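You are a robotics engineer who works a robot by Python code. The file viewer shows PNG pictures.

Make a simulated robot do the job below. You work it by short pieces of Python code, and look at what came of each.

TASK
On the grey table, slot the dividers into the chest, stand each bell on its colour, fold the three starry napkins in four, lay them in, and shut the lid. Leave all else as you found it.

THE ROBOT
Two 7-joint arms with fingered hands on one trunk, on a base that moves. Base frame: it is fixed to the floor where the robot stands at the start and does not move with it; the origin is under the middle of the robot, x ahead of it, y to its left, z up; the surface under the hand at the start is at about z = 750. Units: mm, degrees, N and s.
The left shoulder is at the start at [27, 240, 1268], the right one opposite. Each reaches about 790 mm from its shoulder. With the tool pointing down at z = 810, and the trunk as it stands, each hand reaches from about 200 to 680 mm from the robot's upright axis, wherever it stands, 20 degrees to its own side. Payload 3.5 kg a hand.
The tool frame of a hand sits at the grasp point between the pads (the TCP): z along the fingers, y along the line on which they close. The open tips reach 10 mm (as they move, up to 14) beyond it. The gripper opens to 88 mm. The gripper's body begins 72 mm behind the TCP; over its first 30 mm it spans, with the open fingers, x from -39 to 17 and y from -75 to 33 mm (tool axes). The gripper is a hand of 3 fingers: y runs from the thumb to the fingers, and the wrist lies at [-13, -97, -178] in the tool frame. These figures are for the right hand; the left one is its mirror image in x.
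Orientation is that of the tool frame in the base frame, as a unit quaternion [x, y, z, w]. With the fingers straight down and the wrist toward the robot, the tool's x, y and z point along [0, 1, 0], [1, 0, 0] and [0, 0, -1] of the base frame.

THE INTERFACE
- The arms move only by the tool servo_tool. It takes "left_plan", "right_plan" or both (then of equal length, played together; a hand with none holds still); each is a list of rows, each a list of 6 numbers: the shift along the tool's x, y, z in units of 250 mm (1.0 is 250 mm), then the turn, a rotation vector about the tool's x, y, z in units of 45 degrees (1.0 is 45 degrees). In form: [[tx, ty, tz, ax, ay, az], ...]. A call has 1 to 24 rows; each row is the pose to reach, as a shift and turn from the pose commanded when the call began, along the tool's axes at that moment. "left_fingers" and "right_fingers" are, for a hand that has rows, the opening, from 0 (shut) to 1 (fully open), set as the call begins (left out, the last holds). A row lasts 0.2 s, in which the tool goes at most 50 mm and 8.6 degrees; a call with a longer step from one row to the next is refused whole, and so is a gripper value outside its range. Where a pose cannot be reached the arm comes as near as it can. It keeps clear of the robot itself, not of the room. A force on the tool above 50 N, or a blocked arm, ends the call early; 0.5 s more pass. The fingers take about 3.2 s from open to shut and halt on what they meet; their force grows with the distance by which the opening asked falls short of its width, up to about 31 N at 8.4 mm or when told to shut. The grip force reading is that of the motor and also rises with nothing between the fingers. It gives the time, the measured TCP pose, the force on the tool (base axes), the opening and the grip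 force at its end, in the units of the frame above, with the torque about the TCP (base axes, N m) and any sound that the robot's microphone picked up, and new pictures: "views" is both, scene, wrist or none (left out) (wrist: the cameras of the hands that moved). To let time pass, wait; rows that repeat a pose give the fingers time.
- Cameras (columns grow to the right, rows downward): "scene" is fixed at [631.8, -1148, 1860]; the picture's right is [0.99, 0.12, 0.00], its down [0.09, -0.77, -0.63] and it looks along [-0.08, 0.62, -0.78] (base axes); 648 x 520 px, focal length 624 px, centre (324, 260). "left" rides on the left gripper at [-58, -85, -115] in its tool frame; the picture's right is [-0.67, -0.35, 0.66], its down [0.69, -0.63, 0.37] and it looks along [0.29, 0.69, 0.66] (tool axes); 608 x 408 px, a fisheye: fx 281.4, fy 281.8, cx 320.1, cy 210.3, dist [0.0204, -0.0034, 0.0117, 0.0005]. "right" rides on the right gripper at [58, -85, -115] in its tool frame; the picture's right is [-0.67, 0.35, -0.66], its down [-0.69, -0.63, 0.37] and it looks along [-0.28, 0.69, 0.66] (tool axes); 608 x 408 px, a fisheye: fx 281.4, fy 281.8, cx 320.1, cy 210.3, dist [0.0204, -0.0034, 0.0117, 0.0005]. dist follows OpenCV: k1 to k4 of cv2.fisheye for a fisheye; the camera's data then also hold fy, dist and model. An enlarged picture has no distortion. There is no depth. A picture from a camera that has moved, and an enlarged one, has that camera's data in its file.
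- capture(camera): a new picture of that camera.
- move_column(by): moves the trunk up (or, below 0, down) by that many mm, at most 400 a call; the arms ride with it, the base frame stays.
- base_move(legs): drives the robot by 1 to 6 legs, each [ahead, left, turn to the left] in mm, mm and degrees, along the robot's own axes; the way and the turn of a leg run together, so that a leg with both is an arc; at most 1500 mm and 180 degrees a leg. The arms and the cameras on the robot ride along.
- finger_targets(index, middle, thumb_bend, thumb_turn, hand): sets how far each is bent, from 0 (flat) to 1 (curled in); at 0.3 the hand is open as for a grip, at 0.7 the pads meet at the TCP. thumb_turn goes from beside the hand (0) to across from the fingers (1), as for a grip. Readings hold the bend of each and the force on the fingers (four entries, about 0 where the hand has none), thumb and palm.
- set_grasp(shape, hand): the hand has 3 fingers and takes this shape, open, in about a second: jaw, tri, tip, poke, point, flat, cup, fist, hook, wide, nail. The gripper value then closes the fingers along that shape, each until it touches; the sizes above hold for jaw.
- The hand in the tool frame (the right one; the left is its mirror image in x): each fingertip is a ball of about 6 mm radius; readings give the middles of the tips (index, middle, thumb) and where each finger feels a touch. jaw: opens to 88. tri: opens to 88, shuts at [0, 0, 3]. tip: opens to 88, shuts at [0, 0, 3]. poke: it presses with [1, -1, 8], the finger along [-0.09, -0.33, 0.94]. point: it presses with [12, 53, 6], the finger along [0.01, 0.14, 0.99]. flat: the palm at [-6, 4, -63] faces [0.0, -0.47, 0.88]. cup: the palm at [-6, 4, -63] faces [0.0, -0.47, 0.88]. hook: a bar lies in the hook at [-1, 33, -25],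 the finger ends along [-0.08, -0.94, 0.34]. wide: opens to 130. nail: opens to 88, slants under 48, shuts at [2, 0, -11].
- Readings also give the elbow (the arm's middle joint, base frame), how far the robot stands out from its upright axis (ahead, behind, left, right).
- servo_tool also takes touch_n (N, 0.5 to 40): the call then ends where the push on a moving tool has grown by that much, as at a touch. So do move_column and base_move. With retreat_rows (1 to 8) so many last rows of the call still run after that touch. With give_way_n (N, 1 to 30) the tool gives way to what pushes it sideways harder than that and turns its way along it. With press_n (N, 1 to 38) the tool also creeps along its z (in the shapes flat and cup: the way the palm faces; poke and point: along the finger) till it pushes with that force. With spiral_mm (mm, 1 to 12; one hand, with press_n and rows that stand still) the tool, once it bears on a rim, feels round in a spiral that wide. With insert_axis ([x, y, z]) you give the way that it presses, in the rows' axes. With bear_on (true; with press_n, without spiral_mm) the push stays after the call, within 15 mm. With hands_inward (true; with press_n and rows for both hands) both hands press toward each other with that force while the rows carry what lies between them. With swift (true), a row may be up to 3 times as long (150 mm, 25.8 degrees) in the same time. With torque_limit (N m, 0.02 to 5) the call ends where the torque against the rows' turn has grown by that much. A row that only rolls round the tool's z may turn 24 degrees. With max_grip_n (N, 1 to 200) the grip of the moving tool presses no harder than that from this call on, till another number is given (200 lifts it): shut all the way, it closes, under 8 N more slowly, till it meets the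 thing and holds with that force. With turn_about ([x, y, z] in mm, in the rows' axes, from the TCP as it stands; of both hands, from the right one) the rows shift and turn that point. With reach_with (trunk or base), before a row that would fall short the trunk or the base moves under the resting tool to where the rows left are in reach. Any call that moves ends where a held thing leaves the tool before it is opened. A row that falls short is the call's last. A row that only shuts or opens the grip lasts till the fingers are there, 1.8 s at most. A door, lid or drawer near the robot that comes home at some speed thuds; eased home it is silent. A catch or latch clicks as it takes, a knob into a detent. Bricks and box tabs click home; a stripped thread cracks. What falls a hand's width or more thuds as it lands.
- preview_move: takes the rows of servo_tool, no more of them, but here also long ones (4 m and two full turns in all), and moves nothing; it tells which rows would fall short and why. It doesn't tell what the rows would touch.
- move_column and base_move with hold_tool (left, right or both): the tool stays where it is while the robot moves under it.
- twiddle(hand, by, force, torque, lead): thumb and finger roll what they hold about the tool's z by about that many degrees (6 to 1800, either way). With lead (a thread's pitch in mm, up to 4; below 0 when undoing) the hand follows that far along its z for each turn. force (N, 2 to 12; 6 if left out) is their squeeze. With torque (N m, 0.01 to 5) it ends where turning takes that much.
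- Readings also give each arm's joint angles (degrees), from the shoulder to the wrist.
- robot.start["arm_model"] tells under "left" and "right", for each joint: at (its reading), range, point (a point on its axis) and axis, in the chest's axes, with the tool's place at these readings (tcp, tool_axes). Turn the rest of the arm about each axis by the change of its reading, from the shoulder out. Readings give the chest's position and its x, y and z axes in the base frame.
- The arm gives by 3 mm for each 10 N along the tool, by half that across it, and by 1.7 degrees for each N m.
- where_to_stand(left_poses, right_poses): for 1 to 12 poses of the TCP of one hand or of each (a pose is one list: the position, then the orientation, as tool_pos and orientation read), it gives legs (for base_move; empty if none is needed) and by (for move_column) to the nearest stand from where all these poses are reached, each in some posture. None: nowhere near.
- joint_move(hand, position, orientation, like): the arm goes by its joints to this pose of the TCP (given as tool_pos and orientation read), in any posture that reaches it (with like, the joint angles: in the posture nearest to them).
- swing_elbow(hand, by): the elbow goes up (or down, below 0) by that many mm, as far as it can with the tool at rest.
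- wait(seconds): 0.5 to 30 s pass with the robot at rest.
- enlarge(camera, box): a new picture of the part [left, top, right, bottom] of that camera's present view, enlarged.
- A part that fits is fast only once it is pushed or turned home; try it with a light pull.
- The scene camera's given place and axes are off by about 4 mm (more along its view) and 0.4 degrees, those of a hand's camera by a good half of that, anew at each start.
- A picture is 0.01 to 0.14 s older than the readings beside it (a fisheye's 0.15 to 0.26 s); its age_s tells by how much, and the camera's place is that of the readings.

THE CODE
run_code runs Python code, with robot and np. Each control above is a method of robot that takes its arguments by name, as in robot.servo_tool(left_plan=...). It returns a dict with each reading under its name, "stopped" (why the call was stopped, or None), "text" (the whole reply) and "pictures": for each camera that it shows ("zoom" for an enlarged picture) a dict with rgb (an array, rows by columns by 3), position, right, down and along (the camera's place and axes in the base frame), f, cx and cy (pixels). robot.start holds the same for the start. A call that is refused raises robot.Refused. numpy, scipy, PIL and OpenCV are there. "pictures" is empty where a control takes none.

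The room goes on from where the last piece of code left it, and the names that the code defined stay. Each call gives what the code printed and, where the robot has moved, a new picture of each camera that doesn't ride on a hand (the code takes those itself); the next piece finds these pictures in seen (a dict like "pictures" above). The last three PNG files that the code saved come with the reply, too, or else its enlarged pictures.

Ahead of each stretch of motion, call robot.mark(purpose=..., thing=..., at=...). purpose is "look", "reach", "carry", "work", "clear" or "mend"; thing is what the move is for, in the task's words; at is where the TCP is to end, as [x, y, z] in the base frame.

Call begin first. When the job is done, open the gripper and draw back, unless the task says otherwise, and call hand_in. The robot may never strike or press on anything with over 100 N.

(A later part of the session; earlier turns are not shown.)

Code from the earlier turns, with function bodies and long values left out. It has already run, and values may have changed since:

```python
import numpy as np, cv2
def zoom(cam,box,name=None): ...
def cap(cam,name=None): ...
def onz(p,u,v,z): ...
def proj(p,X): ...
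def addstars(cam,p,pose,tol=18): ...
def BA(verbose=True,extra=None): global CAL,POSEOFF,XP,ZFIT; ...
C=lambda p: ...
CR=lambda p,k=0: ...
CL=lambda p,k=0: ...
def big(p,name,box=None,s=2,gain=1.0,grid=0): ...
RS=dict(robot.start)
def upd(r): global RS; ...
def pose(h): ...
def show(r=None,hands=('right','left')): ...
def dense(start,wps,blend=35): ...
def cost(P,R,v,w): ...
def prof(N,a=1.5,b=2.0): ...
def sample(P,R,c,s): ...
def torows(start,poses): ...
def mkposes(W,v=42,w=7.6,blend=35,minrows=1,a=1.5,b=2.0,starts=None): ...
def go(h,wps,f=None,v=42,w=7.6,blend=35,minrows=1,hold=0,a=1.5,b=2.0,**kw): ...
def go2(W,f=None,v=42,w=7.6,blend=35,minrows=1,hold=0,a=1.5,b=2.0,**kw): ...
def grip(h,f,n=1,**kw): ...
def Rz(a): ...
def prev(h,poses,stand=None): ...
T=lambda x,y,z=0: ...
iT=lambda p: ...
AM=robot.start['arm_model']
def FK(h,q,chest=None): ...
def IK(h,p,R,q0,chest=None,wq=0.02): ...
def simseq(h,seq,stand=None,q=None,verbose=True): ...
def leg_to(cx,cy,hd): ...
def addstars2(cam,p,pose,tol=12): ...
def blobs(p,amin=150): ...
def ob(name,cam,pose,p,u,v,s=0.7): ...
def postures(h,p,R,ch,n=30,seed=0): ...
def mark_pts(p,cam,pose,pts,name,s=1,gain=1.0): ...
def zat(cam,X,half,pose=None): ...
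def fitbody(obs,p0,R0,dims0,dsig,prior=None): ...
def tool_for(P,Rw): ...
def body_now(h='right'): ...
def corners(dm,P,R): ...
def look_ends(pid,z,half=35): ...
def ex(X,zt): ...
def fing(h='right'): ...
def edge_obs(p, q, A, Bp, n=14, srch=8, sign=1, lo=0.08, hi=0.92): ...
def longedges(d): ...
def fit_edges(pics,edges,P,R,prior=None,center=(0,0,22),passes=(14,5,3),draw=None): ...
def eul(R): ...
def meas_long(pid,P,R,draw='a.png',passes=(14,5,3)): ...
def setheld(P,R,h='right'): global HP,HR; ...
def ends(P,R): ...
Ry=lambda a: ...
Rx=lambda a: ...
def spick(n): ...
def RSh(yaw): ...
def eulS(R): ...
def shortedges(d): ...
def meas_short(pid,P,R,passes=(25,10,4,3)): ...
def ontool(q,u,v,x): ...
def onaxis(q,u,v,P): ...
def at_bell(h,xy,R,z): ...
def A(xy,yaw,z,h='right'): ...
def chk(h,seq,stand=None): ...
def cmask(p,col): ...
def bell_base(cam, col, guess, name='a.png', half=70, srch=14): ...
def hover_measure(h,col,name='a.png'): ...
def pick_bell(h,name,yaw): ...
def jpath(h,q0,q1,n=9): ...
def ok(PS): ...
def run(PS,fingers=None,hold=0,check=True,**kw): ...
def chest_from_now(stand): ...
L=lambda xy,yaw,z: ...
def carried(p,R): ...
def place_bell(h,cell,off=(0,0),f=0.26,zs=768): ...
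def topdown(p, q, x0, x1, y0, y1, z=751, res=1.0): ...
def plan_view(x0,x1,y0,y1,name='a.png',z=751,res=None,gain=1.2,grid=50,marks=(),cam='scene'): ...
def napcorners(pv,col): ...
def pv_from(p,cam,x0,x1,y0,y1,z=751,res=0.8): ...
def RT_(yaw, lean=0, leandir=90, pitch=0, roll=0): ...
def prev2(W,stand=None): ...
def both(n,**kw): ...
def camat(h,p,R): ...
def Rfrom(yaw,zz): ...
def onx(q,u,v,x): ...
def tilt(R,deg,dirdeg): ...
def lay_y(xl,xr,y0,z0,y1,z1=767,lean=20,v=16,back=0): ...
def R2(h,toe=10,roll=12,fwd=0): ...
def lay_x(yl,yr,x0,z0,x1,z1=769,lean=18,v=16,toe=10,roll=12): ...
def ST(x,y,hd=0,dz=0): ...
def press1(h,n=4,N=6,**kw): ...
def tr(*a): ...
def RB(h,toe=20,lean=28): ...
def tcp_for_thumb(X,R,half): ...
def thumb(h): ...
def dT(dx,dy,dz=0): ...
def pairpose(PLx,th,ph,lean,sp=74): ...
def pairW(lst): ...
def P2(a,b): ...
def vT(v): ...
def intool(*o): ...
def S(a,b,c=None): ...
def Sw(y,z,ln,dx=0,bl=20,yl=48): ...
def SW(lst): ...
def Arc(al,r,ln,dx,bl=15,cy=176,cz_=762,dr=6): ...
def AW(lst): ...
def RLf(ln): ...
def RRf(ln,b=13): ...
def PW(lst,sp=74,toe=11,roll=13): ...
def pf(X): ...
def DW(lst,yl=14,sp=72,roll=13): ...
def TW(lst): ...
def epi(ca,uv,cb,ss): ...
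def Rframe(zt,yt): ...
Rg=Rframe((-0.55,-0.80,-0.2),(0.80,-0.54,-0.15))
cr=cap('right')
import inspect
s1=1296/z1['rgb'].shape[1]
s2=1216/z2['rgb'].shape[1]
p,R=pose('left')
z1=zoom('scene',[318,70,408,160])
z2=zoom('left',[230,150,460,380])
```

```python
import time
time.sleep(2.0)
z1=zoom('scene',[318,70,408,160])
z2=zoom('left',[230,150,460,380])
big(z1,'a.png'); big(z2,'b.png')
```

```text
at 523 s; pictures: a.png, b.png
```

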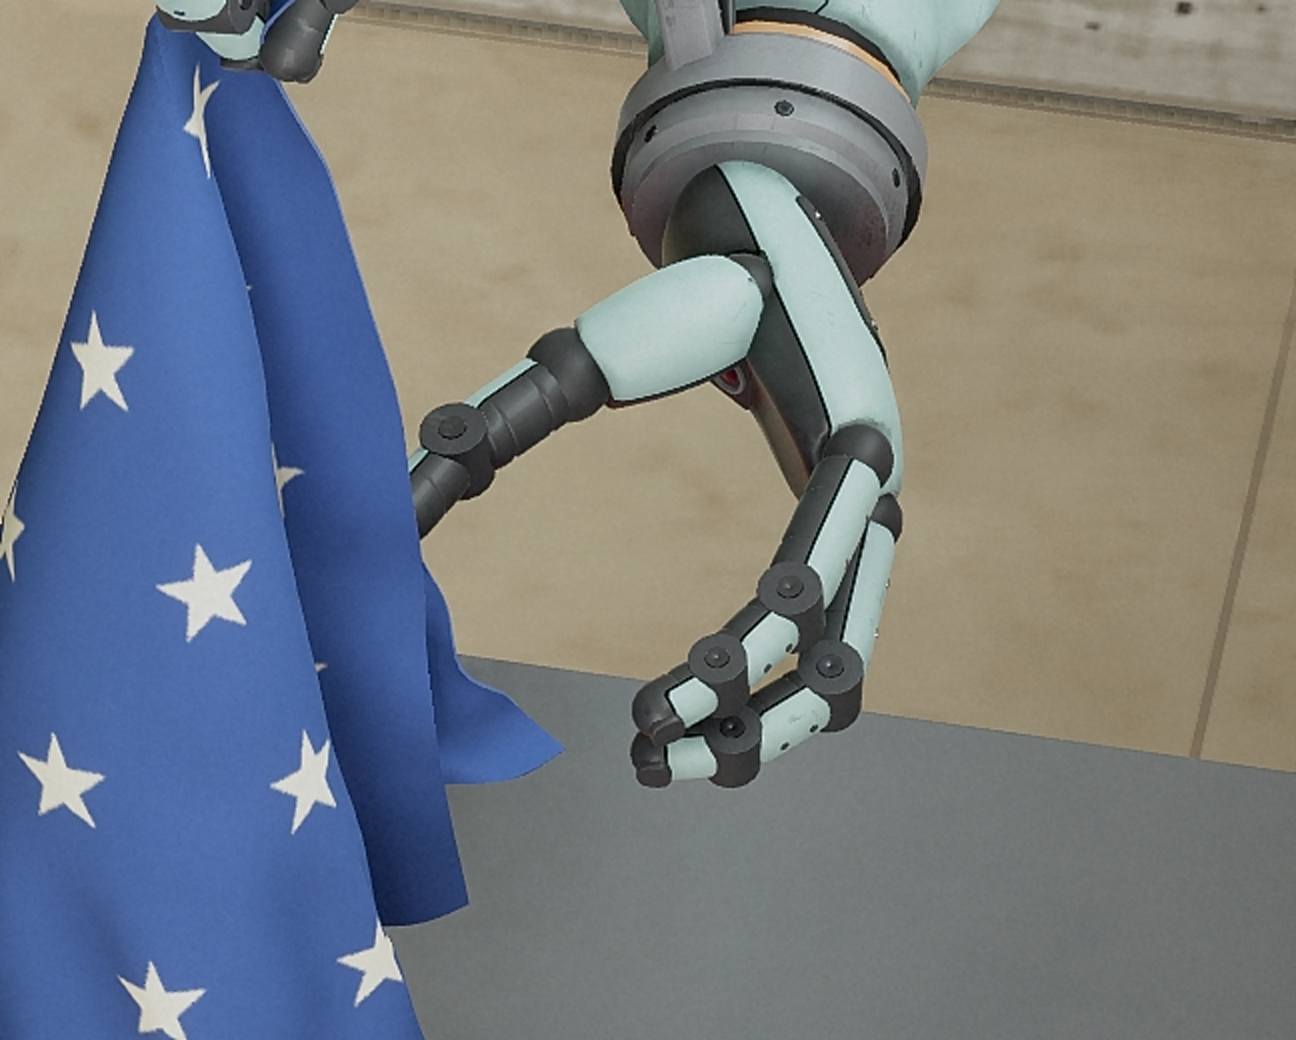

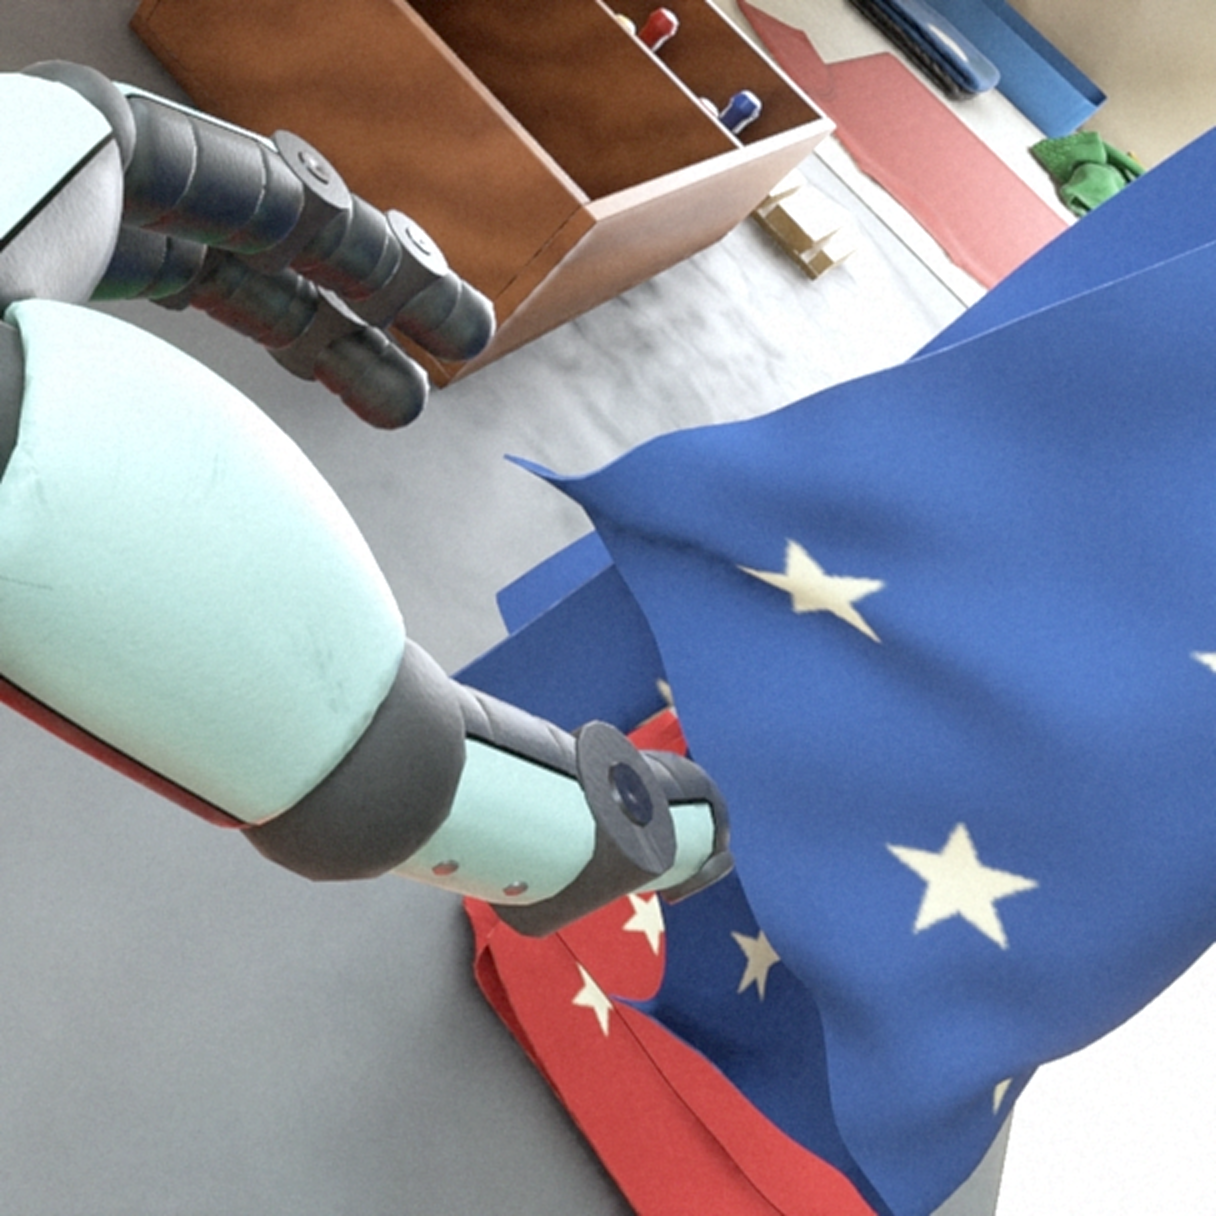

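```python
print('tip now',tr((z1,565/2,748/2),(z2,505/2,455/2)))
r=robot.wait(seconds=4); upd(r)
z1=zoom('scene',[318,70,408,160]); z2=zoom('left',[230,150,460,380])
r=robot.wait(seconds=0.5); upd(r)
z3=zoom('scene',[318,70,408,160]); z4=zoom('left',[230,150,460,380])
from PIL import Image
Image.fromarray(np.hstack([z1['rgb'][200:520,100:420],z3['rgb'][200:520,100:420]])).resize((1280,640)).save('a.png')
big(z4,'b.png'); big(z3,'c.png')
```

```text
tip now (array([560.,  43., 914.]), [5.2, 5.2])
at 528 s; pictures: scene, a.png, b.png, c.png
```

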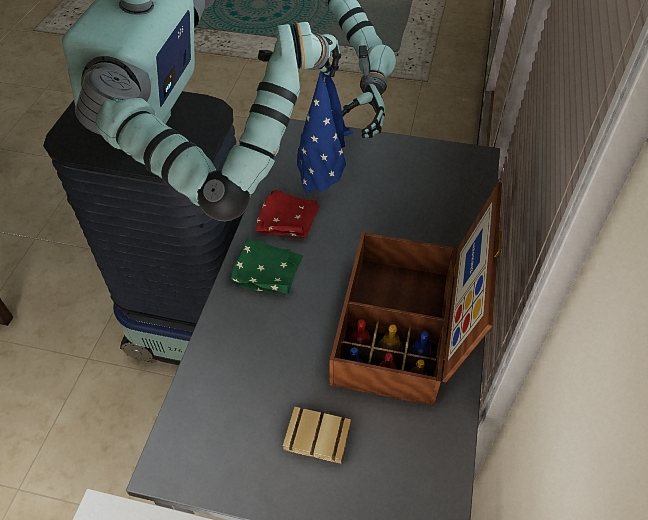

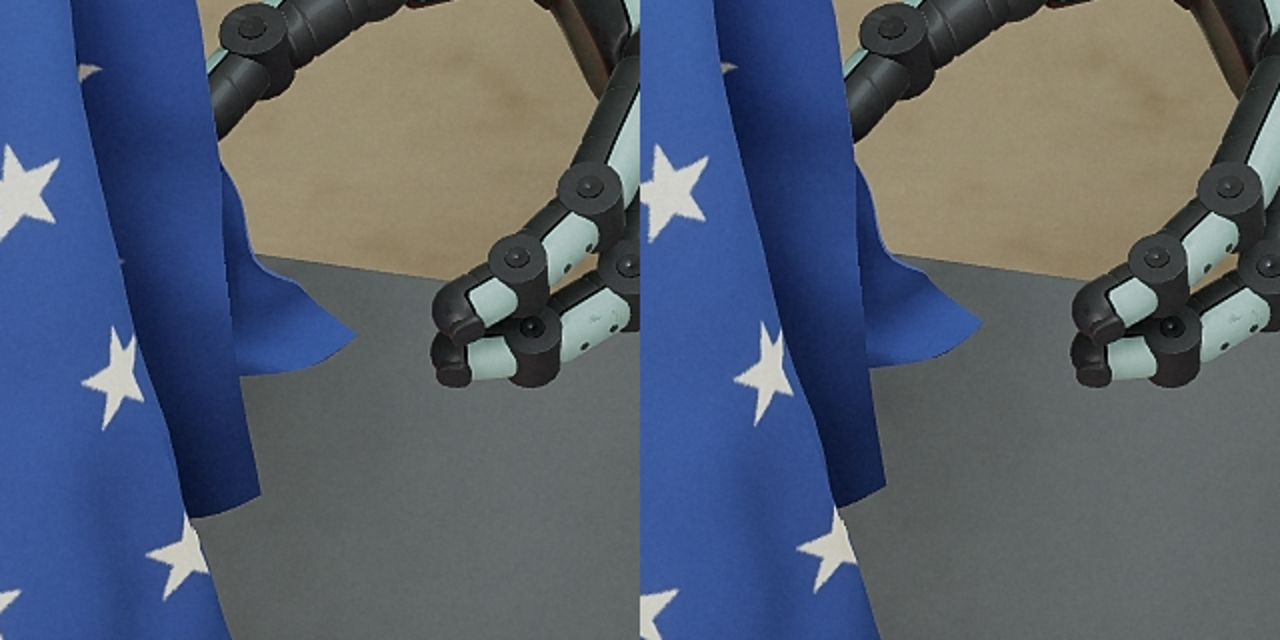

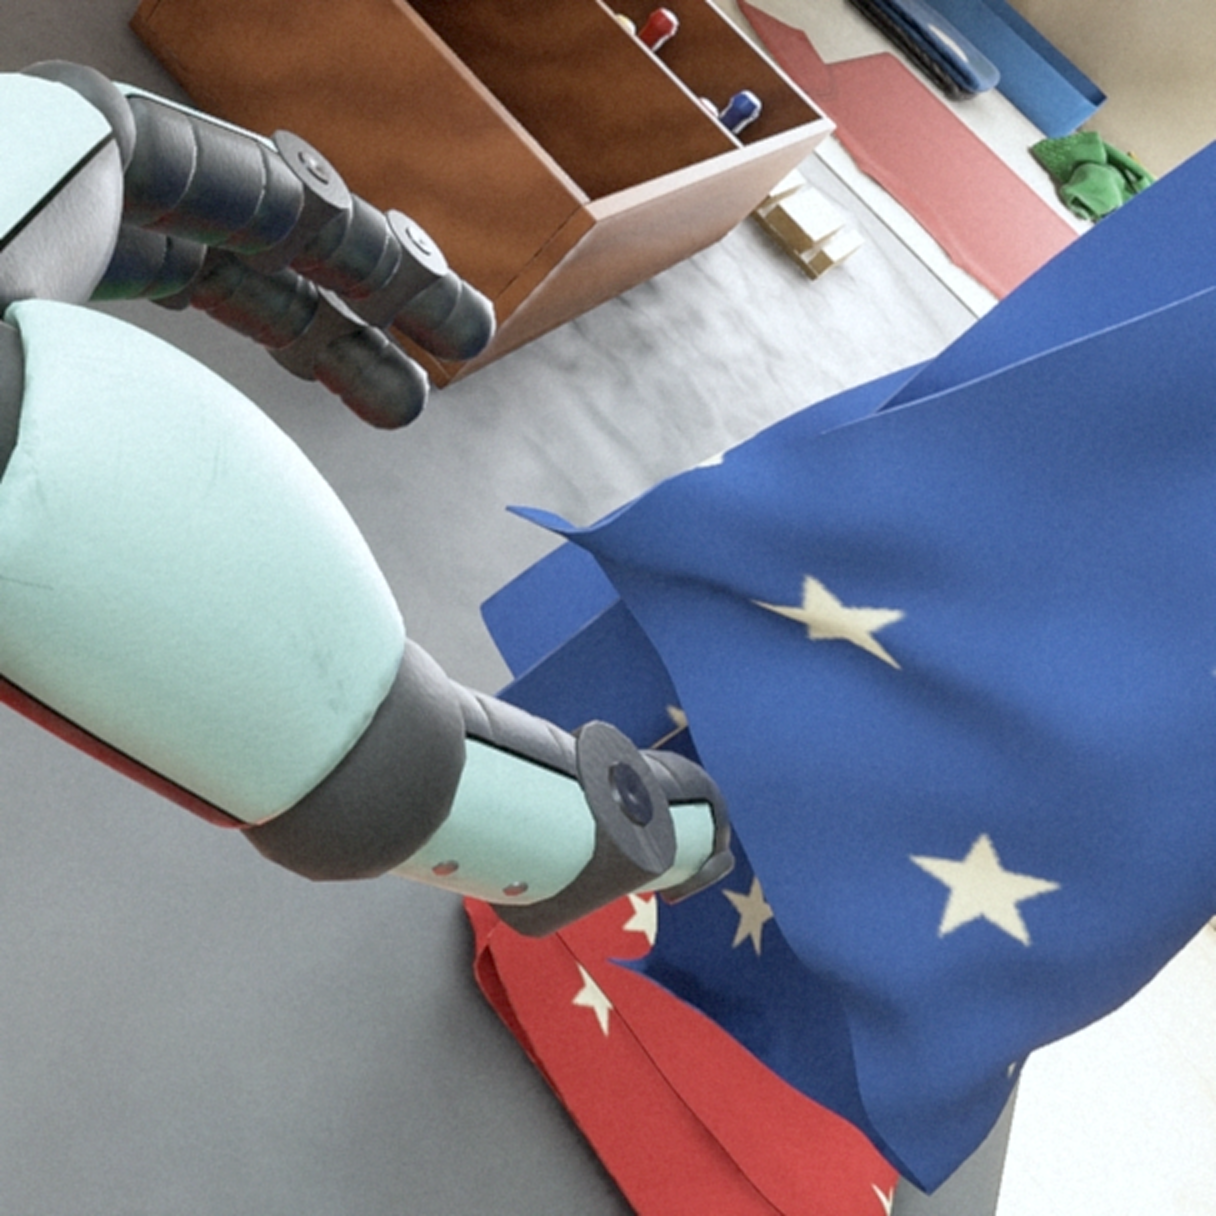

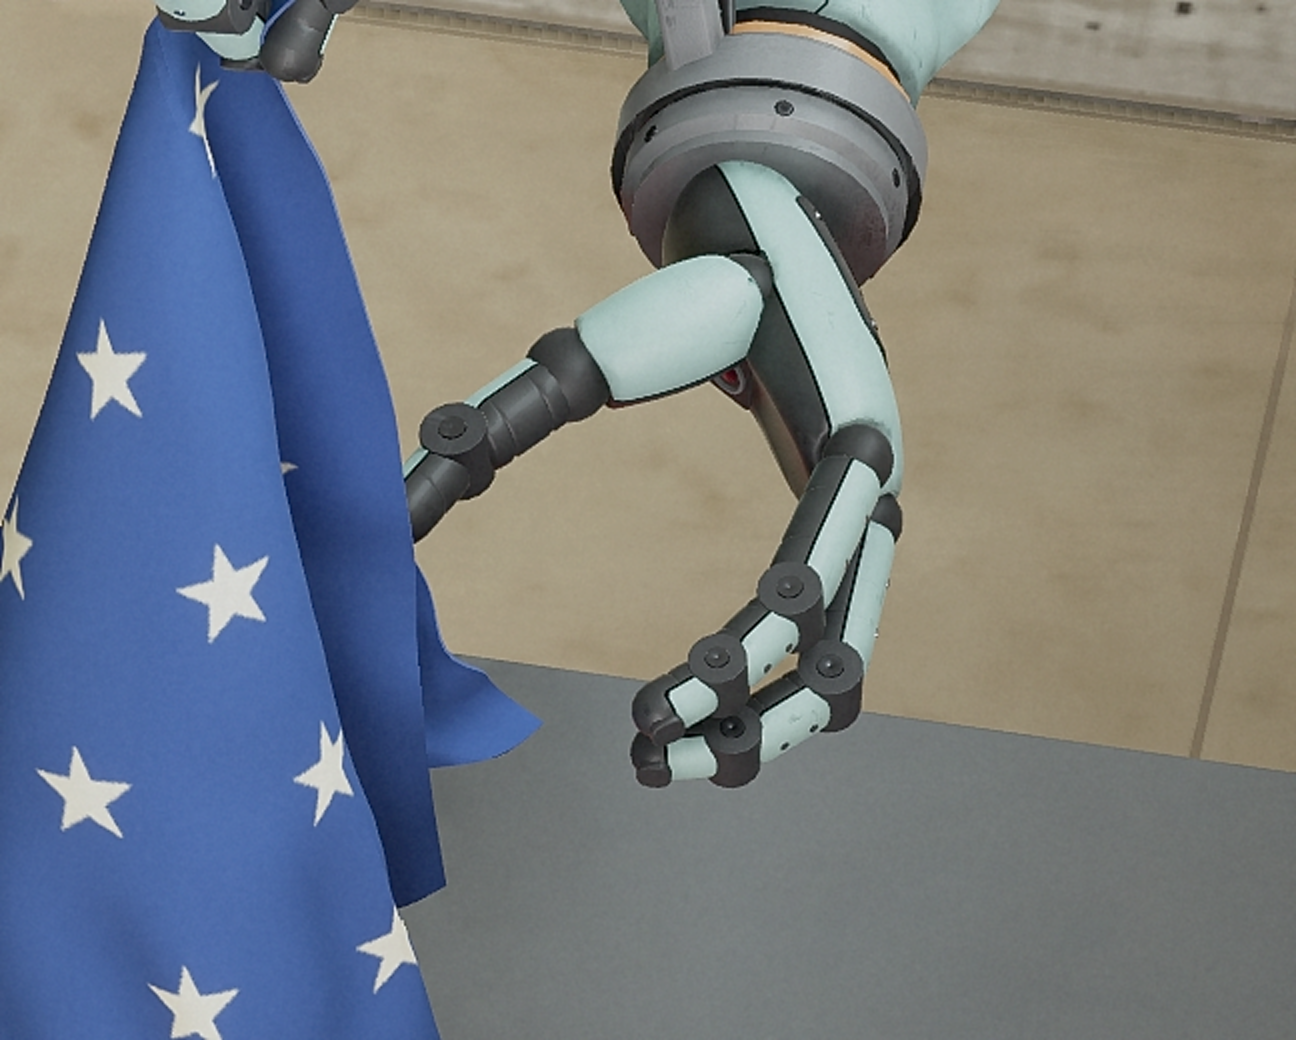

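```python
p,R=pose('left'); Rm=R.as_matrix() if hasattr(R,'as_matrix') else R
for nm,t in (('index',[-5.8,37.6,3.3]),('middle',[8.8,36.3,3.2]),('thumb',[-.5,-37.7,1.6])):
    P_=p+Rm@np.array(t); print(nm,np.round(iT(P_),1),np.round(np.array(proj(z3,P_))*2),np.round(np.array(proj(z4,P_))*2))
for nm,a,b in (('tip',(543,722),(507,508)),('kink',(487,673),(582,531)),('side2',(455,655),(690,478)),('end',(490,760),(600,568))):
    q=tr((z3,a[0]/2,a[1]/2),(z4,b[0]/2,b[1]/2)); print(nm,q, np.round(Rm.T@(T(*q[0])-p),1))
```

```text
index [575.3  49.7 929. ] [621. 677.] [450. 310.]
middle [574.1  54.2 915.1] [616. 717.] [387. 382.]
thumb [513.6  92.7 935.7] [364. 474.] [653. 801.]
tip (array([554.,  51., 914.]), [5.6, 5.6]) [ 9.4 21.5 17.1]
kink (array([543.,  53., 923.]), [4.3, 4.3]) [ 1.3  9.9 19.8]
side2 (array([539.,  42., 935.]), [4.1, 4.1]) [-13.   10.7  28.5]
end (array([542.,  41., 912.]), [9.0, 9.0]) [ 8.9 17.2 32.3]
at 528 s; pictures: none, as the robot has not moved
```

```python
for nm,a,b in (('tip',(543,722),(507,508)),('kink',(487,673),(582,531)),('side2',(455,655),(660,488)),('end',(490,760),(600,568)),('end2',(432,768),(655,650))):
    q=tr((z3,(a[0]-37)/2,(a[1]-28)/2),(z4,(b[0]-3)/2,(b[1]-10)/2)); print(nm,q, np.round(Rm.T@(T(*q[0])-p),1))
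```

```text
tip (array([551.,  54., 917.]), [0.9, 0.9]) [ 7.3 16.9 15.8]
kink (array([540.,  55., 926.]), [0.5, 0.5]) [-1.   5.9 19.3]
side2 (array([536.,  48., 936.]), [1.8, 1.8]) [-12.4   4.8  25.1]
end (array([539.,  43., 915.]), [4.2, 4.2]) [ 6.6 13.2 31.7]
end2 (array([526.,  42., 912.]), [5.5, 5.5]) [ 9.4  3.4 40.4]
at 528 s; pictures: none, as the robot has not moved
```

```python
def epiline(ca,uv,cb,zs):
    out=[]
    for z in zs:
        P_=onz(ca,uv[0],uv[1],z); out.append((np.round(iT(P_)),np.round(np.array(proj(cb,P_))*2+np.array([3,10]))))
    return out
for uv in ((445,885),(430,768),(420,660),(413,545)):
    print(uv)
    for o in epiline(z3,((uv[0]-37)/2,(uv[1]-28)/2),z4,range(870,1000,10)): print('  ',o)
```

```text
(445, 885)
   (array([532.,  55., 870.]), array([402., 758.]))
   (array([534.,  43., 880.]), array([465., 684.]))
   (array([536.,  32., 890.]), array([525., 613.]))
   (array([539.,  20., 900.]), array([583., 545.]))
   (array([541.,   9., 910.]), array([638., 481.]))
   (array([543.,  -3., 920.]), array([690., 419.]))
   (array([545., -14., 930.]), array([741., 360.]))
   (array([547., -25., 940.]), array([789., 303.]))
   (array([549., -37., 950.]), array([835., 249.]))
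   (array([551., -48., 960.]), array([879., 197.]))
   (array([554., -60., 970.]), array([922., 147.]))
   (array([556., -71., 980.]), array([963.,  98.]))
   (array([558., -83., 990.]), array([1002.,   52.]))
(430, 768)
   (array([522.,  90., 870.]), array([306., 961.]))
   (array([524.,  79., 880.]), array([384., 865.]))
   (array([526.,  67., 890.]), array([458., 774.]))
   (array([528.,  55., 900.]), array([528., 689.]))
   (array([531.,  43., 910.]), array([594., 608.]))
   (array([533.,  31., 920.]), array([657., 532.]))
   (array([535.,  20., 930.]), array([716., 460.]))
   (array([537.,   8., 940.]), array([772., 391.]))
   (array([540.,  -4., 950.]), array([826., 326.]))
   (array([542., -16., 960.]), array([876., 264.]))
   (array([544., -28., 970.]), array([925., 205.]))
   (array([546., -40., 980.]), array([971., 148.]))
   (array([548., -51., 990.]), array([1015.,   95.]))
(420, 660)
   (array([512., 125., 870.]), array([ 166., 1238.]))
   (array([515., 112., 880.]), array([ 268., 1108.]))
   (array([517., 100., 890.]), array([363., 987.]))
   (array([519.,  88., 900.]), array([451., 875.]))
   (array([522.,  76., 910.]), array([533., 771.]))
   (array([524.,  64., 920.]), array([609., 674.]))
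   (array([526.,  52., 930.]), array([681., 584.]))
   (array([529.,  39., 940.]), array([747., 499.]))
   (array([531.,  27., 950.]), array([810., 419.]))
   (array([533.,  15., 960.]), array([869., 344.]))
   (array([536.,   3., 970.]), array([925., 273.]))
   (array([538.,  -9., 980.]), array([977., 206.]))
   (array([540., -21., 990.]), array([1027.,  143.]))
(413, 545)
   (array([503., 162., 870.]), array([ -90., 1727.]))
   (array([505., 150., 880.]), array([  60., 1525.]))
   (array([508., 137., 890.]), array([ 195., 1344.]))
   (array([510., 125., 900.]), array([ 317., 1181.]))
   (array([513., 112., 910.]), array([ 427., 1033.]))
   (array([515.,  99., 920.]), array([527., 898.]))
   (array([517.,  87., 930.]), array([619., 775.]))
   (array([520.,  74., 940.]), array([704., 662.]))
   (array([522.,  62., 950.]), array([782., 557.]))
   (array([525.,  49., 960.]), array([854., 461.]))
   (array([527.,  37., 970.]), array([921., 371.]))
   (array([530.,  24., 980.]), array([983., 288.]))
   (array([532.,  12., 990.]), array([1041.,  210.]))
at 528 s; pictures: none, as the robot has not moved
```

```python
Rg2=Rframe((-0.68,-0.70,-0.2),(0.70,-0.70,-0.1))
robot.mark(purpose='reach',thing='blue starry napkin',at=list(map(float,T(541,52,922))))
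go('left',[(T(541,52,922),Rg2)],f=0.42,v=8,hold=2)
show(hands=('left',)); fing('left')
z3=zoom('scene',[318,70,408,160]); z4=zoom('left',[230,150,460,380])
big(z3,'a.png'); big(z4,'b.png')
```

```text
t 529.8 stopped: None base [44.9, 5.2, -5.5] chest [67.6, 3.4, 1134.3]
left [544.1  -3.1 921.6] yaw -48.4 z [-0.746 -0.637 -0.196] F [-0.2, 4.6, -5.0] M [-0.29, 0.56, 0.2] w 36.6 gf 0.1 elbow [418.0, 355.0, 1087.0] q [77.7, 49.8, -89.7, 75.2, -12.7, 61.0, 136.1]
529.8 [[-4.9, 24.3, 3.2], [9.0, 23.6, 3.3], [0.6, -24.5, 2.2]] [0.1, 0.1, 0.1, 0.0, 0.0, 0.0] [None, None, [-2.6, -19.4, 10.4]] 0.1
at 530 s; pictures: scene, a.png, b.png
```

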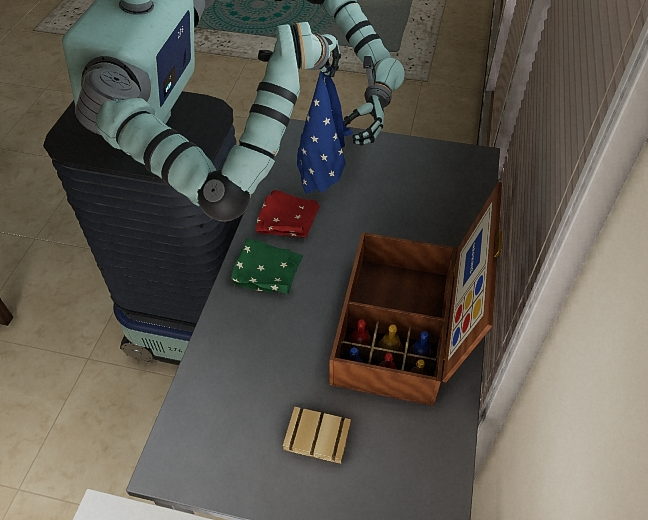

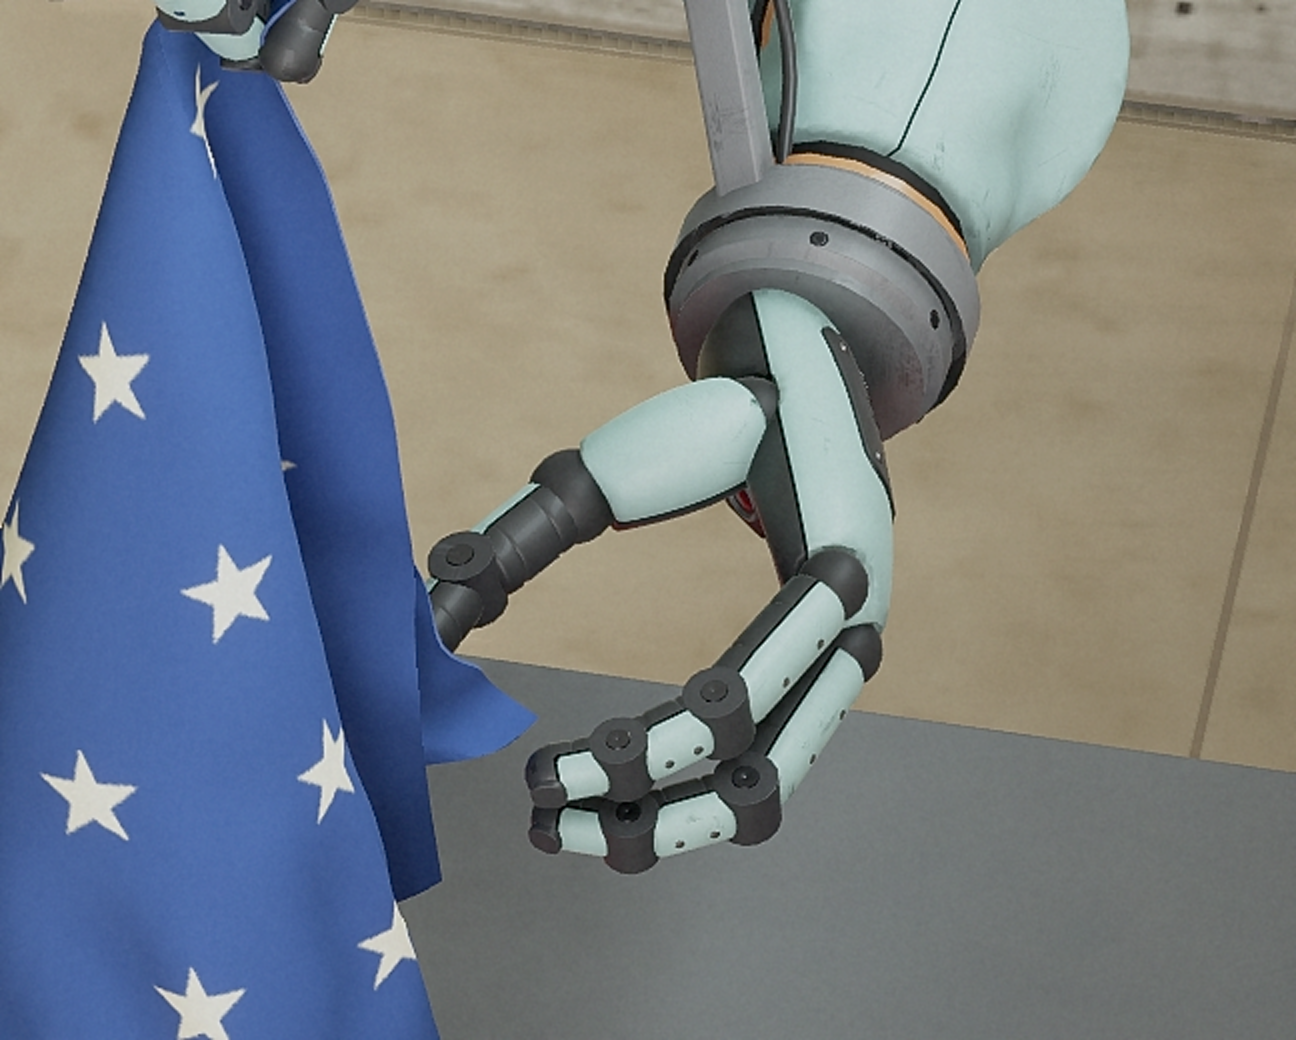

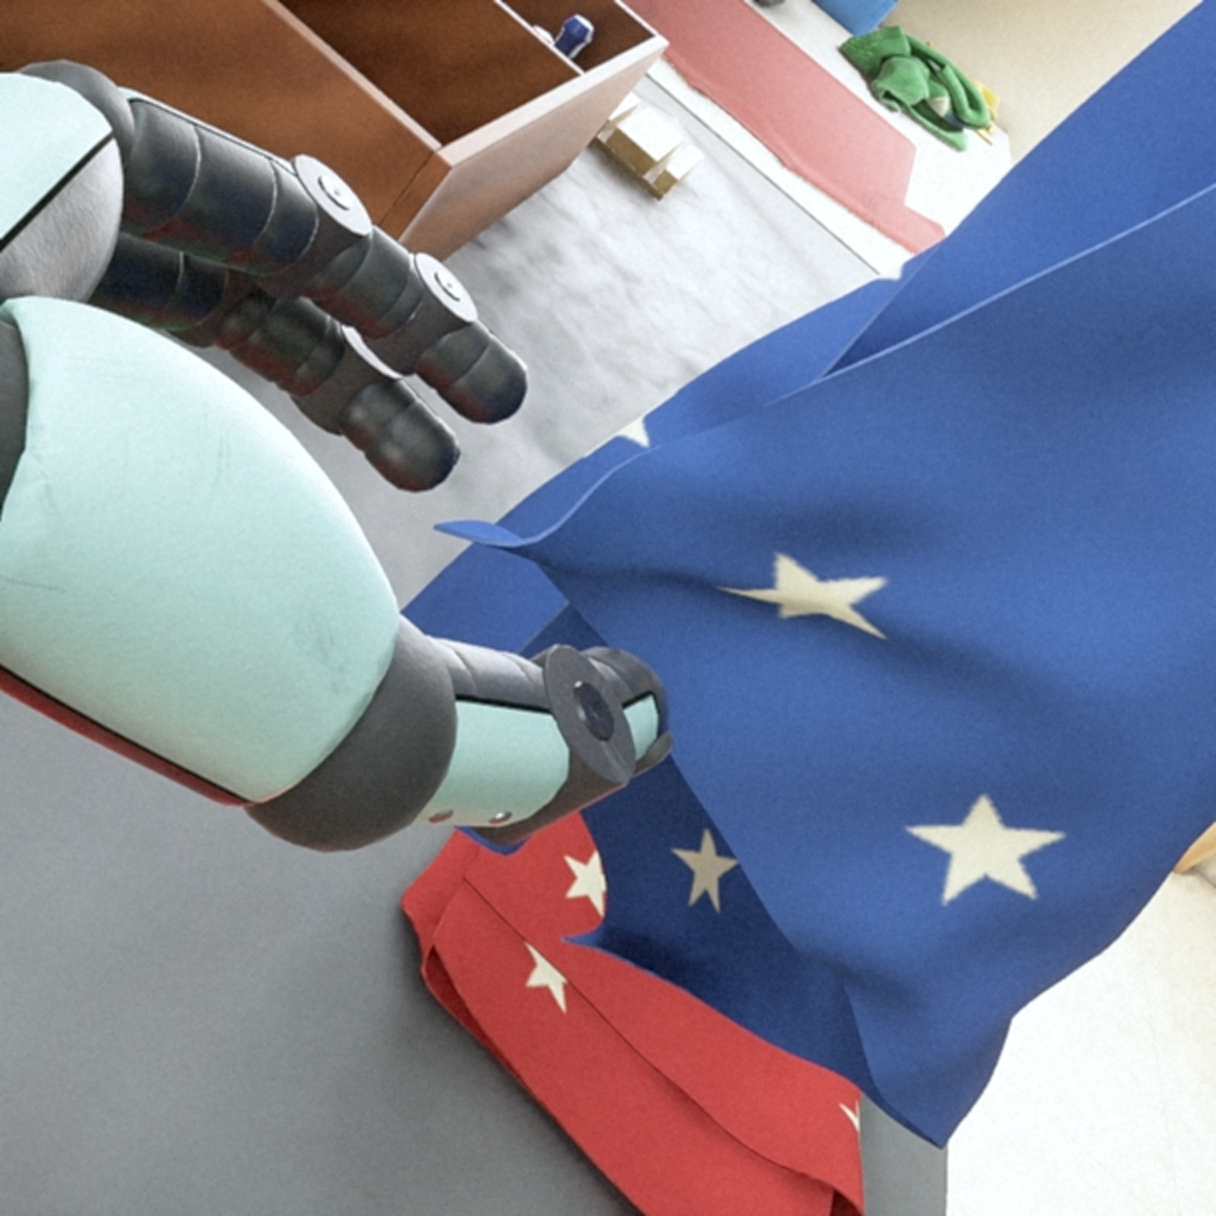

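```python
p,R=pose('left'); Rm=R.as_matrix() if hasattr(R,'as_matrix') else R
for nm,a,b in (('tip',(538,718),(436,527)),('kink',(484,671),(530,541))):
    q=tr((z3,(a[0]-37)/2,(a[1]-28)/2),(z4,(b[0]-3)/2,(b[1]-10)/2)); print(nm,q, np.round(Rm.T@(T(*q[0])-p),1))
robot.mark(purpose='reach',thing='blue starry napkin',at=list(map(float,p+Rm@np.array([0,0,3.]))))
rows=[[0,0,min(i+1,3)/250,0,0,0] for i in range(9)]
r=robot.servo_tool(left_plan=rows,left_fingers=0,max_grip_n=14); upd(r)
show(hands=('left',)); fing('left')
z3=zoom('scene',[318,70,408,160]); z4=zoom('left',[230,150,460,380])
big(z3,'a.png'); big(z4,'b.png')
```

```text
tip (array([550.,  54., 917.]), [0.7, 0.7]) [ 5.6  4.8 -6.6]
kink (array([539.,  55., 926.]), [0.4, 0.4]) [-3.7 -4.8 -1.6]
t 532.2 stopped: None base [44.9, 5.2, -5.5] chest [67.6, 3.5, 1134.3]
left [541.7  -4.8 921.4] yaw -48.4 z [-0.746 -0.637 -0.196] F [-0.7, 4.7, -5.2] M [-0.31, 0.5, 0.43] w 0.0 gf 14.3 elbow [418.0, 356.0, 1086.0] q [77.6, 50.0, -89.6, 75.9, -12.4, 60.2, 136.3]
532.2 [[-3.9, -0.2, 2.4], [8.3, -0.1, 4.3], [-0.1, -7.6, 4.1]] [0.0, 0.1, 0.1, 0.1, 0.0, 0.1] [None, None, [-2.6, -19.4, 10.4]] 14.3
at 532 s; pictures: scene, a.png, b.png
```

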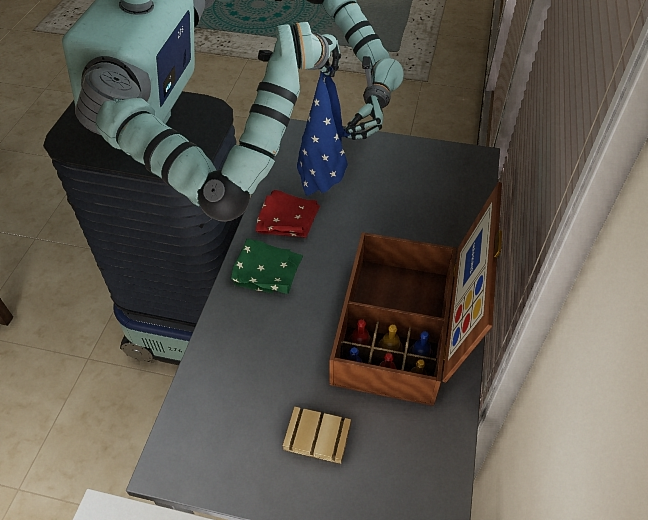

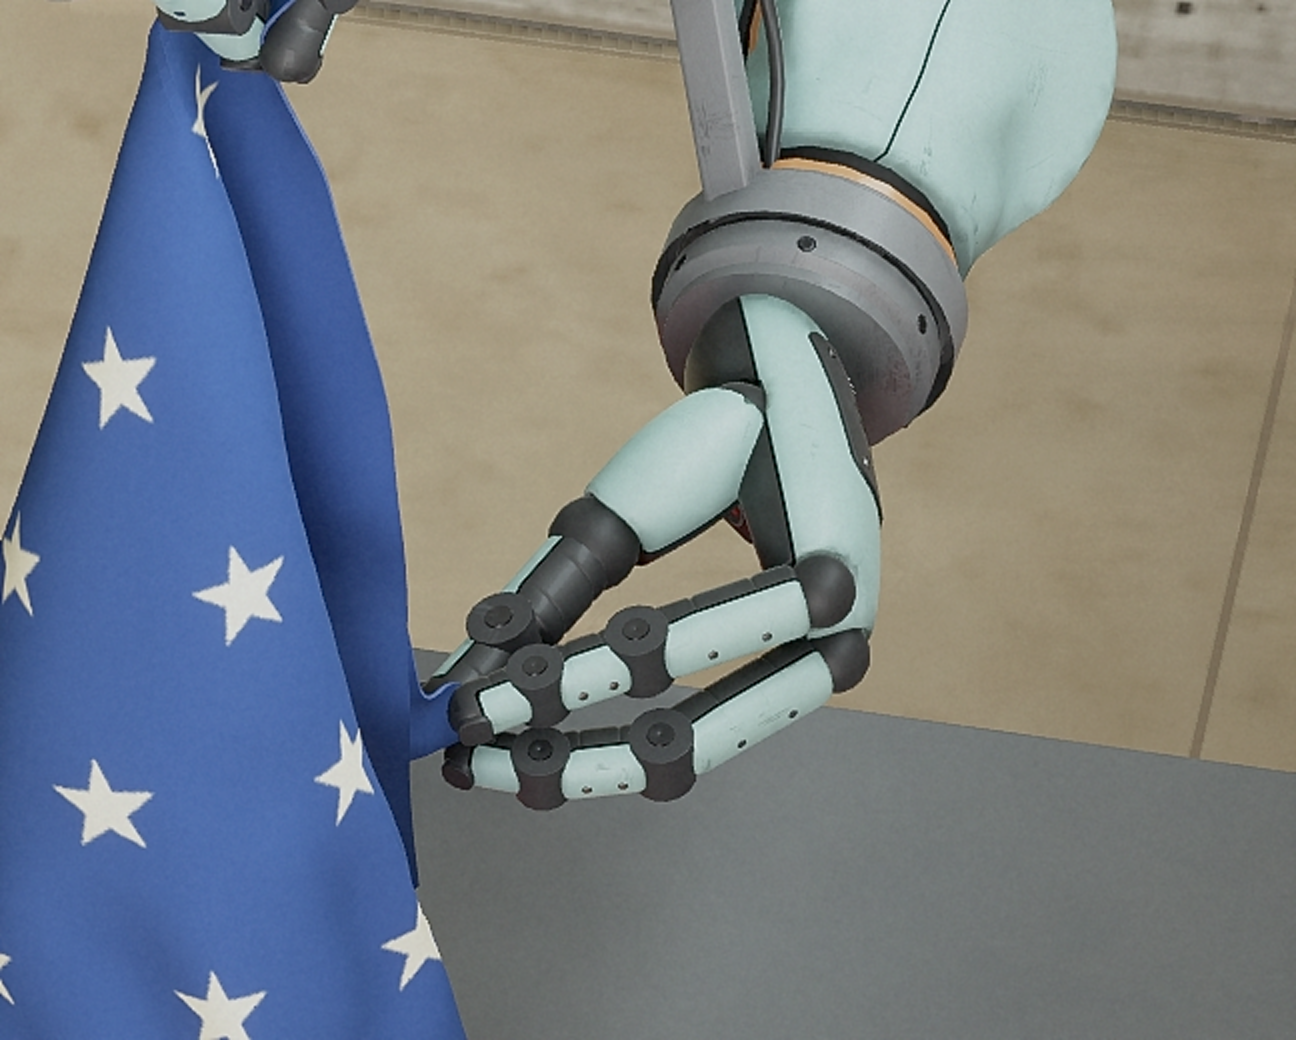

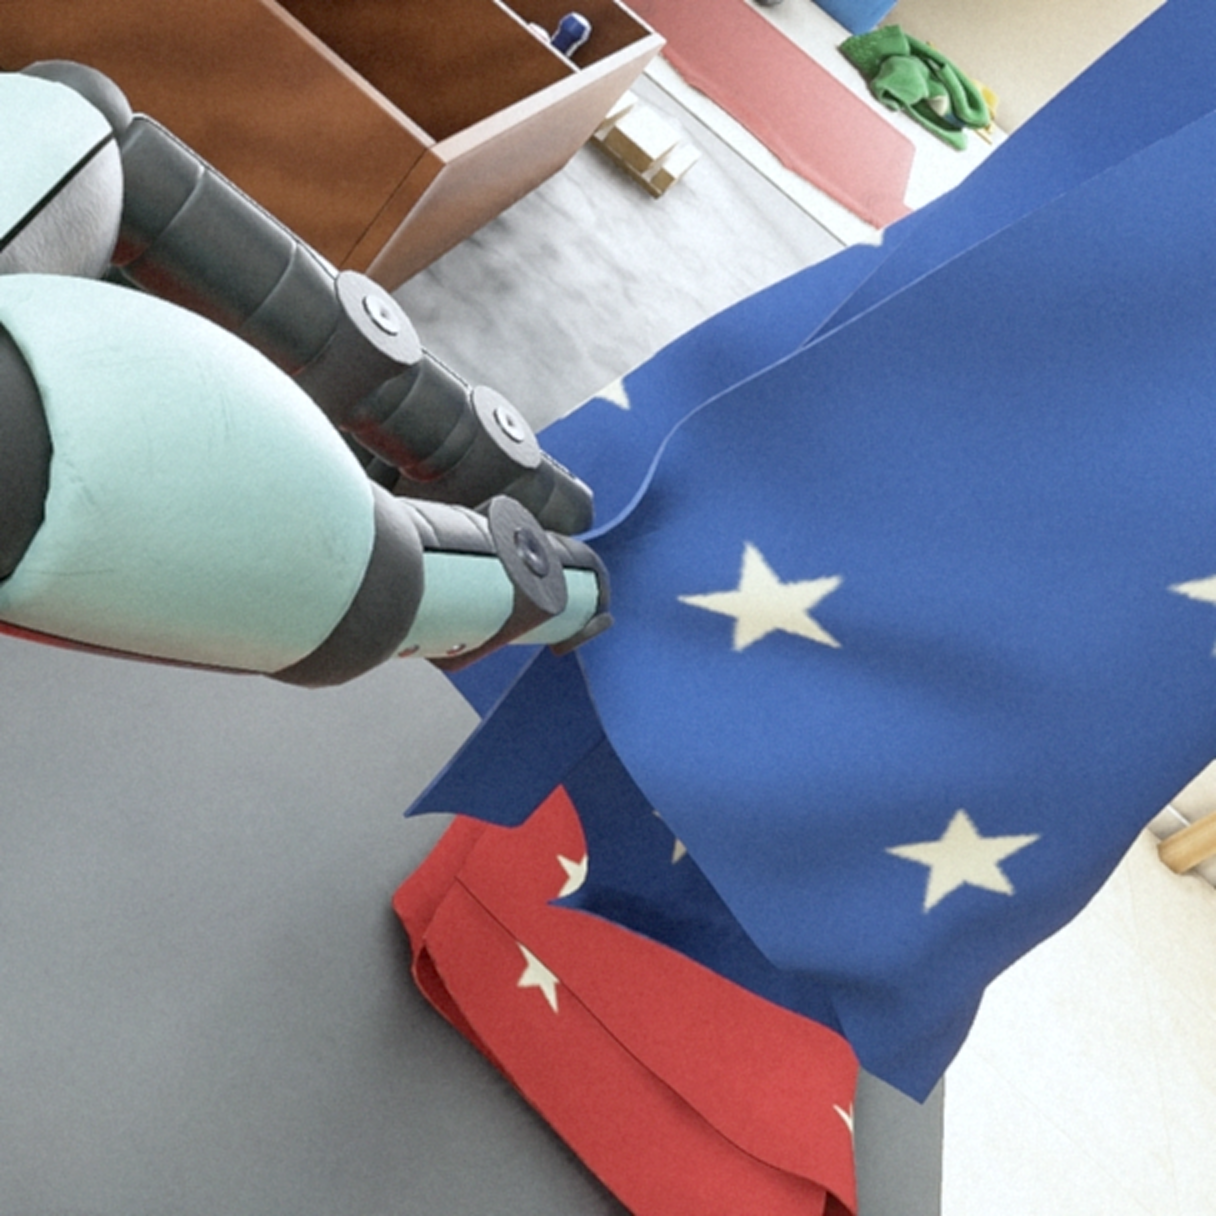

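```python
import inspect
import linecache
def S2(u,z,ln,psi=80,yl=48,c=(520,50),sp=226,bl=20,roll=14,dx=0):
    # pair yaw psi; u along the lay axis (direction psi); lean toward -u
    eu=np.array([np.cos(np.radians(psi)),np.sin(np.radians(psi))]); ex=np.array([-eu[1],eu[0]])
    m=np.array(c)+u*eu+dx*ex; l=m+ex*sp/2; r_=m-ex*sp/2
    return {'left':(T(l[0],l[1],z),tilt(RT_(yl,ln,psi+180),roll,psi+90),bl),'right':(T(r_[0],r_[1],z),tilt(RT_(psi,ln,psi+180),roll*0.5,psi-90),bl)}
def S2W(lst,**kw):
    ps=[S2(*a,**kw) for a in lst]; return {h:[q[h] for q in ps] for h in ('left','right')}
path=[(0,1020,0),(40,992,-5),(110,927,-4),(140,882,-6),(110,877,2),(66,860,10),(33,828,19),(15,794,25),(10,770,22)]
def trial(st,**kw):
    W=S2W(path,**kw)
    pre={'left':[(T(520,130,960),RT_(-10,40,80)),(T(450,110,1010),RT_(25,20,120))],'right':[(T(540,0,1090),RT_(78,10,255)),(T(600,10,1050),RT_(80,5,300))]}
    WW={h:pre[h]+[(w[0],w[1]) for w in W[h]] for h in W}
    return prev2(WW,st)
for st in (None,ST(80,-40,25),ST(90,10,20),ST(70,-80,15),ST(100,0,0)):
    print('---',st); print(trial(st))
```

```text
--- None
left hand would fall short: row 2, 3, 4, 5, 6, 7, 8, 9, 10, 11 (row 2: joint 4, 7 at its end (1 is at the shoulder); short by 13.0 mm and 5.0 degrees; another posture of the arm reaches the last pose; with reach_with the robot looks for a place from which the rows are in reach)
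right hand would fall short: row 5, 6, 7 (row 5: the arm is stretched; short by 44.0 mm and 0.0 degrees; another posture of the arm reaches the last pose; with reach_with the robot looks for a place from which the rows are in reach)
--- (np.float64(75.58995899558988), np.float64(-47.81378565900257), 19.25, 0)
left hand would fall short: row 3, 4, 5, 6, 7, 8, 9, 10, 11 (row 3: joint 7 at its end (1 is at the shoulder); short by 36.0 mm and 16.0 degrees; another posture of the arm reaches the last pose; with reach_with the robot looks for a place from which the rows are in reach)
--- (np.float64(90.5490472587028), np.float64(0.9327596374222509), 14.25, 0)
left hand would fall short: row 3, 4, 5, 6, 7, 8, 9, 10, 11 (row 3: joint 7 at its end (1 is at the shoulder); short by 55.0 mm and 25.0 degrees; the last pose is in reach with the trunk moved by 50.0 mm; with reach_with the robot looks for a place from which the rows are in reach)
--- (np.float64(61.63275134859771), np.float64(-86.61064577291828), 9.25, 0)
left hand would fall short: row 3, 4, 5, 6, 7, 8, 9, 10, 11 (row 3: joint 4, 7 at its end (1 is at the shoulder); short by 37.0 mm and 16.0 degrees; another posture of the arm reaches the last pose; with reach_with the robot looks for a place from which the rows are in reach)
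right hand would fall short: row 6 (row 6: the arm is stretched; short by 18.0 mm and 1.0 degrees; another posture of the arm reaches the last pose; with reach_with the robot looks for a place from which the rows are in reach)
--- (np.float64(99.49685182509116), np.float64(-10.018806161207628), -5.75, 0)
left hand would fall short: row 2, 3, 4, 5, 6, 7, 8, 9, 10, 11 (row 2: joint 4 at its end (1 is at the shoulder); short by 68.0 mm and 32.0 degrees; another posture of the arm reaches the last pose; with reach_with the robot looks for a place from which the rows are in reach)
right hand would fall short: row 6 (row 6: the arm is stretched; short by 8.0 mm and 0.0 degrees; another posture of the arm reaches the last pose; with reach_with the robot looks for a place from which the rows are in reach)
at 534 s; pictures: scene
```

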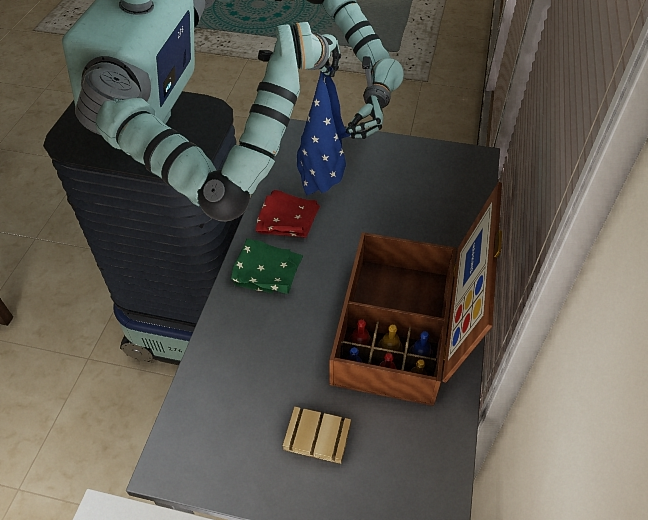

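```python
print(AM['left']['range']); print(AM['right']['range']); print(RS['left_joint angles'], RS["left joints allow a turn about the tool's z of"])
qL=np.array(RS['left_joint angles'])
for nm,(p_,R_) in {'hang0':(T(560,250,1020),RT_(-10,20,90)),'hang0b':(T(560,230,1020),RT_(-20,30,90)),'low':(T(400,250,775),RT_(-10,20,180)),'far-85':(T(631,100,1010),RT_(-85,10,0)),'near48':(T(410,100,1010),RT_(48,14,170)),'pinch':(T(515,140,765),R2('left',11,13,0))}.items():
    for q0 in (qL,np.array([70,40,-30,100,100,-80,20.])):
        q,e,pts=IK('left',p_,R_,q0); print(nm,q.round(),round(e,1),pts[3].round())
```

```text
[[-66.0, 170.0], [-23.0, 147.0], [-147.0, 147.0], [2.0, 144.0], [-164.0, 164.0], [-164.0, 164.0], [-172.0, 172.0]]
[[-66.0, 170.0], [-23.0, 147.0], [-147.0, 147.0], [2.0, 144.0], [-164.0, 164.0], [-164.0, 164.0], [-172.0, 172.0]]
[77.6, 50.0, -89.6, 75.9, -12.4, 60.2, 136.3] [60.0, -50.0]
hang0 [ 139.   82. -145.  110.  -36.   17.  170.] 25.0 [ 304.  443. 1305.]
hang0 [ 46.  73. -19. 116.  98. -79.  66.] 0.0 [ 311.  485. 1081.]
hang0b [ 133.   86. -138.  114.  -23.   11.  157.] 0.0 [ 301.  456. 1287.]
hang0b [ 38.  64. -10. 113. 103. -73.  50.] 0.0 [ 304.  474. 1033.]
low [ 38.  77. -87. 139.  -7. -80. 124.] 0.0 [ 268.  502. 1052.]
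low [-18.  34. -15. 137.  11. -55.  41.] 0.1 [ 37. 408. 894.]
far-85 [ 110.   43. -103.   58.  -49.   80.   96.] 0.0 [ 441.  280. 1224.]
far-85 [  82.   32.  -33.   57.  131. -116.   -5.] 0.0 [ 448.  269. 1094.]
near48 [ 168.   22. -133.  132.  124.  -59.  170.] 25.3 [ 255.  136. 1429.]
near48 [ 168.   22. -133.  132.  124.  -59.  170.] 25.3 [ 255.  136. 1429.]
pinch [  88.   55. -116.  115.   21.  -48.  136.] 0.0 [ 420.  373. 1131.]
pinch [ 21.  30. -27. 114.  45. -79.  58.] 0.0 [240. 363. 873.]
at 534 s; pictures: none, as the robot has not moved
```

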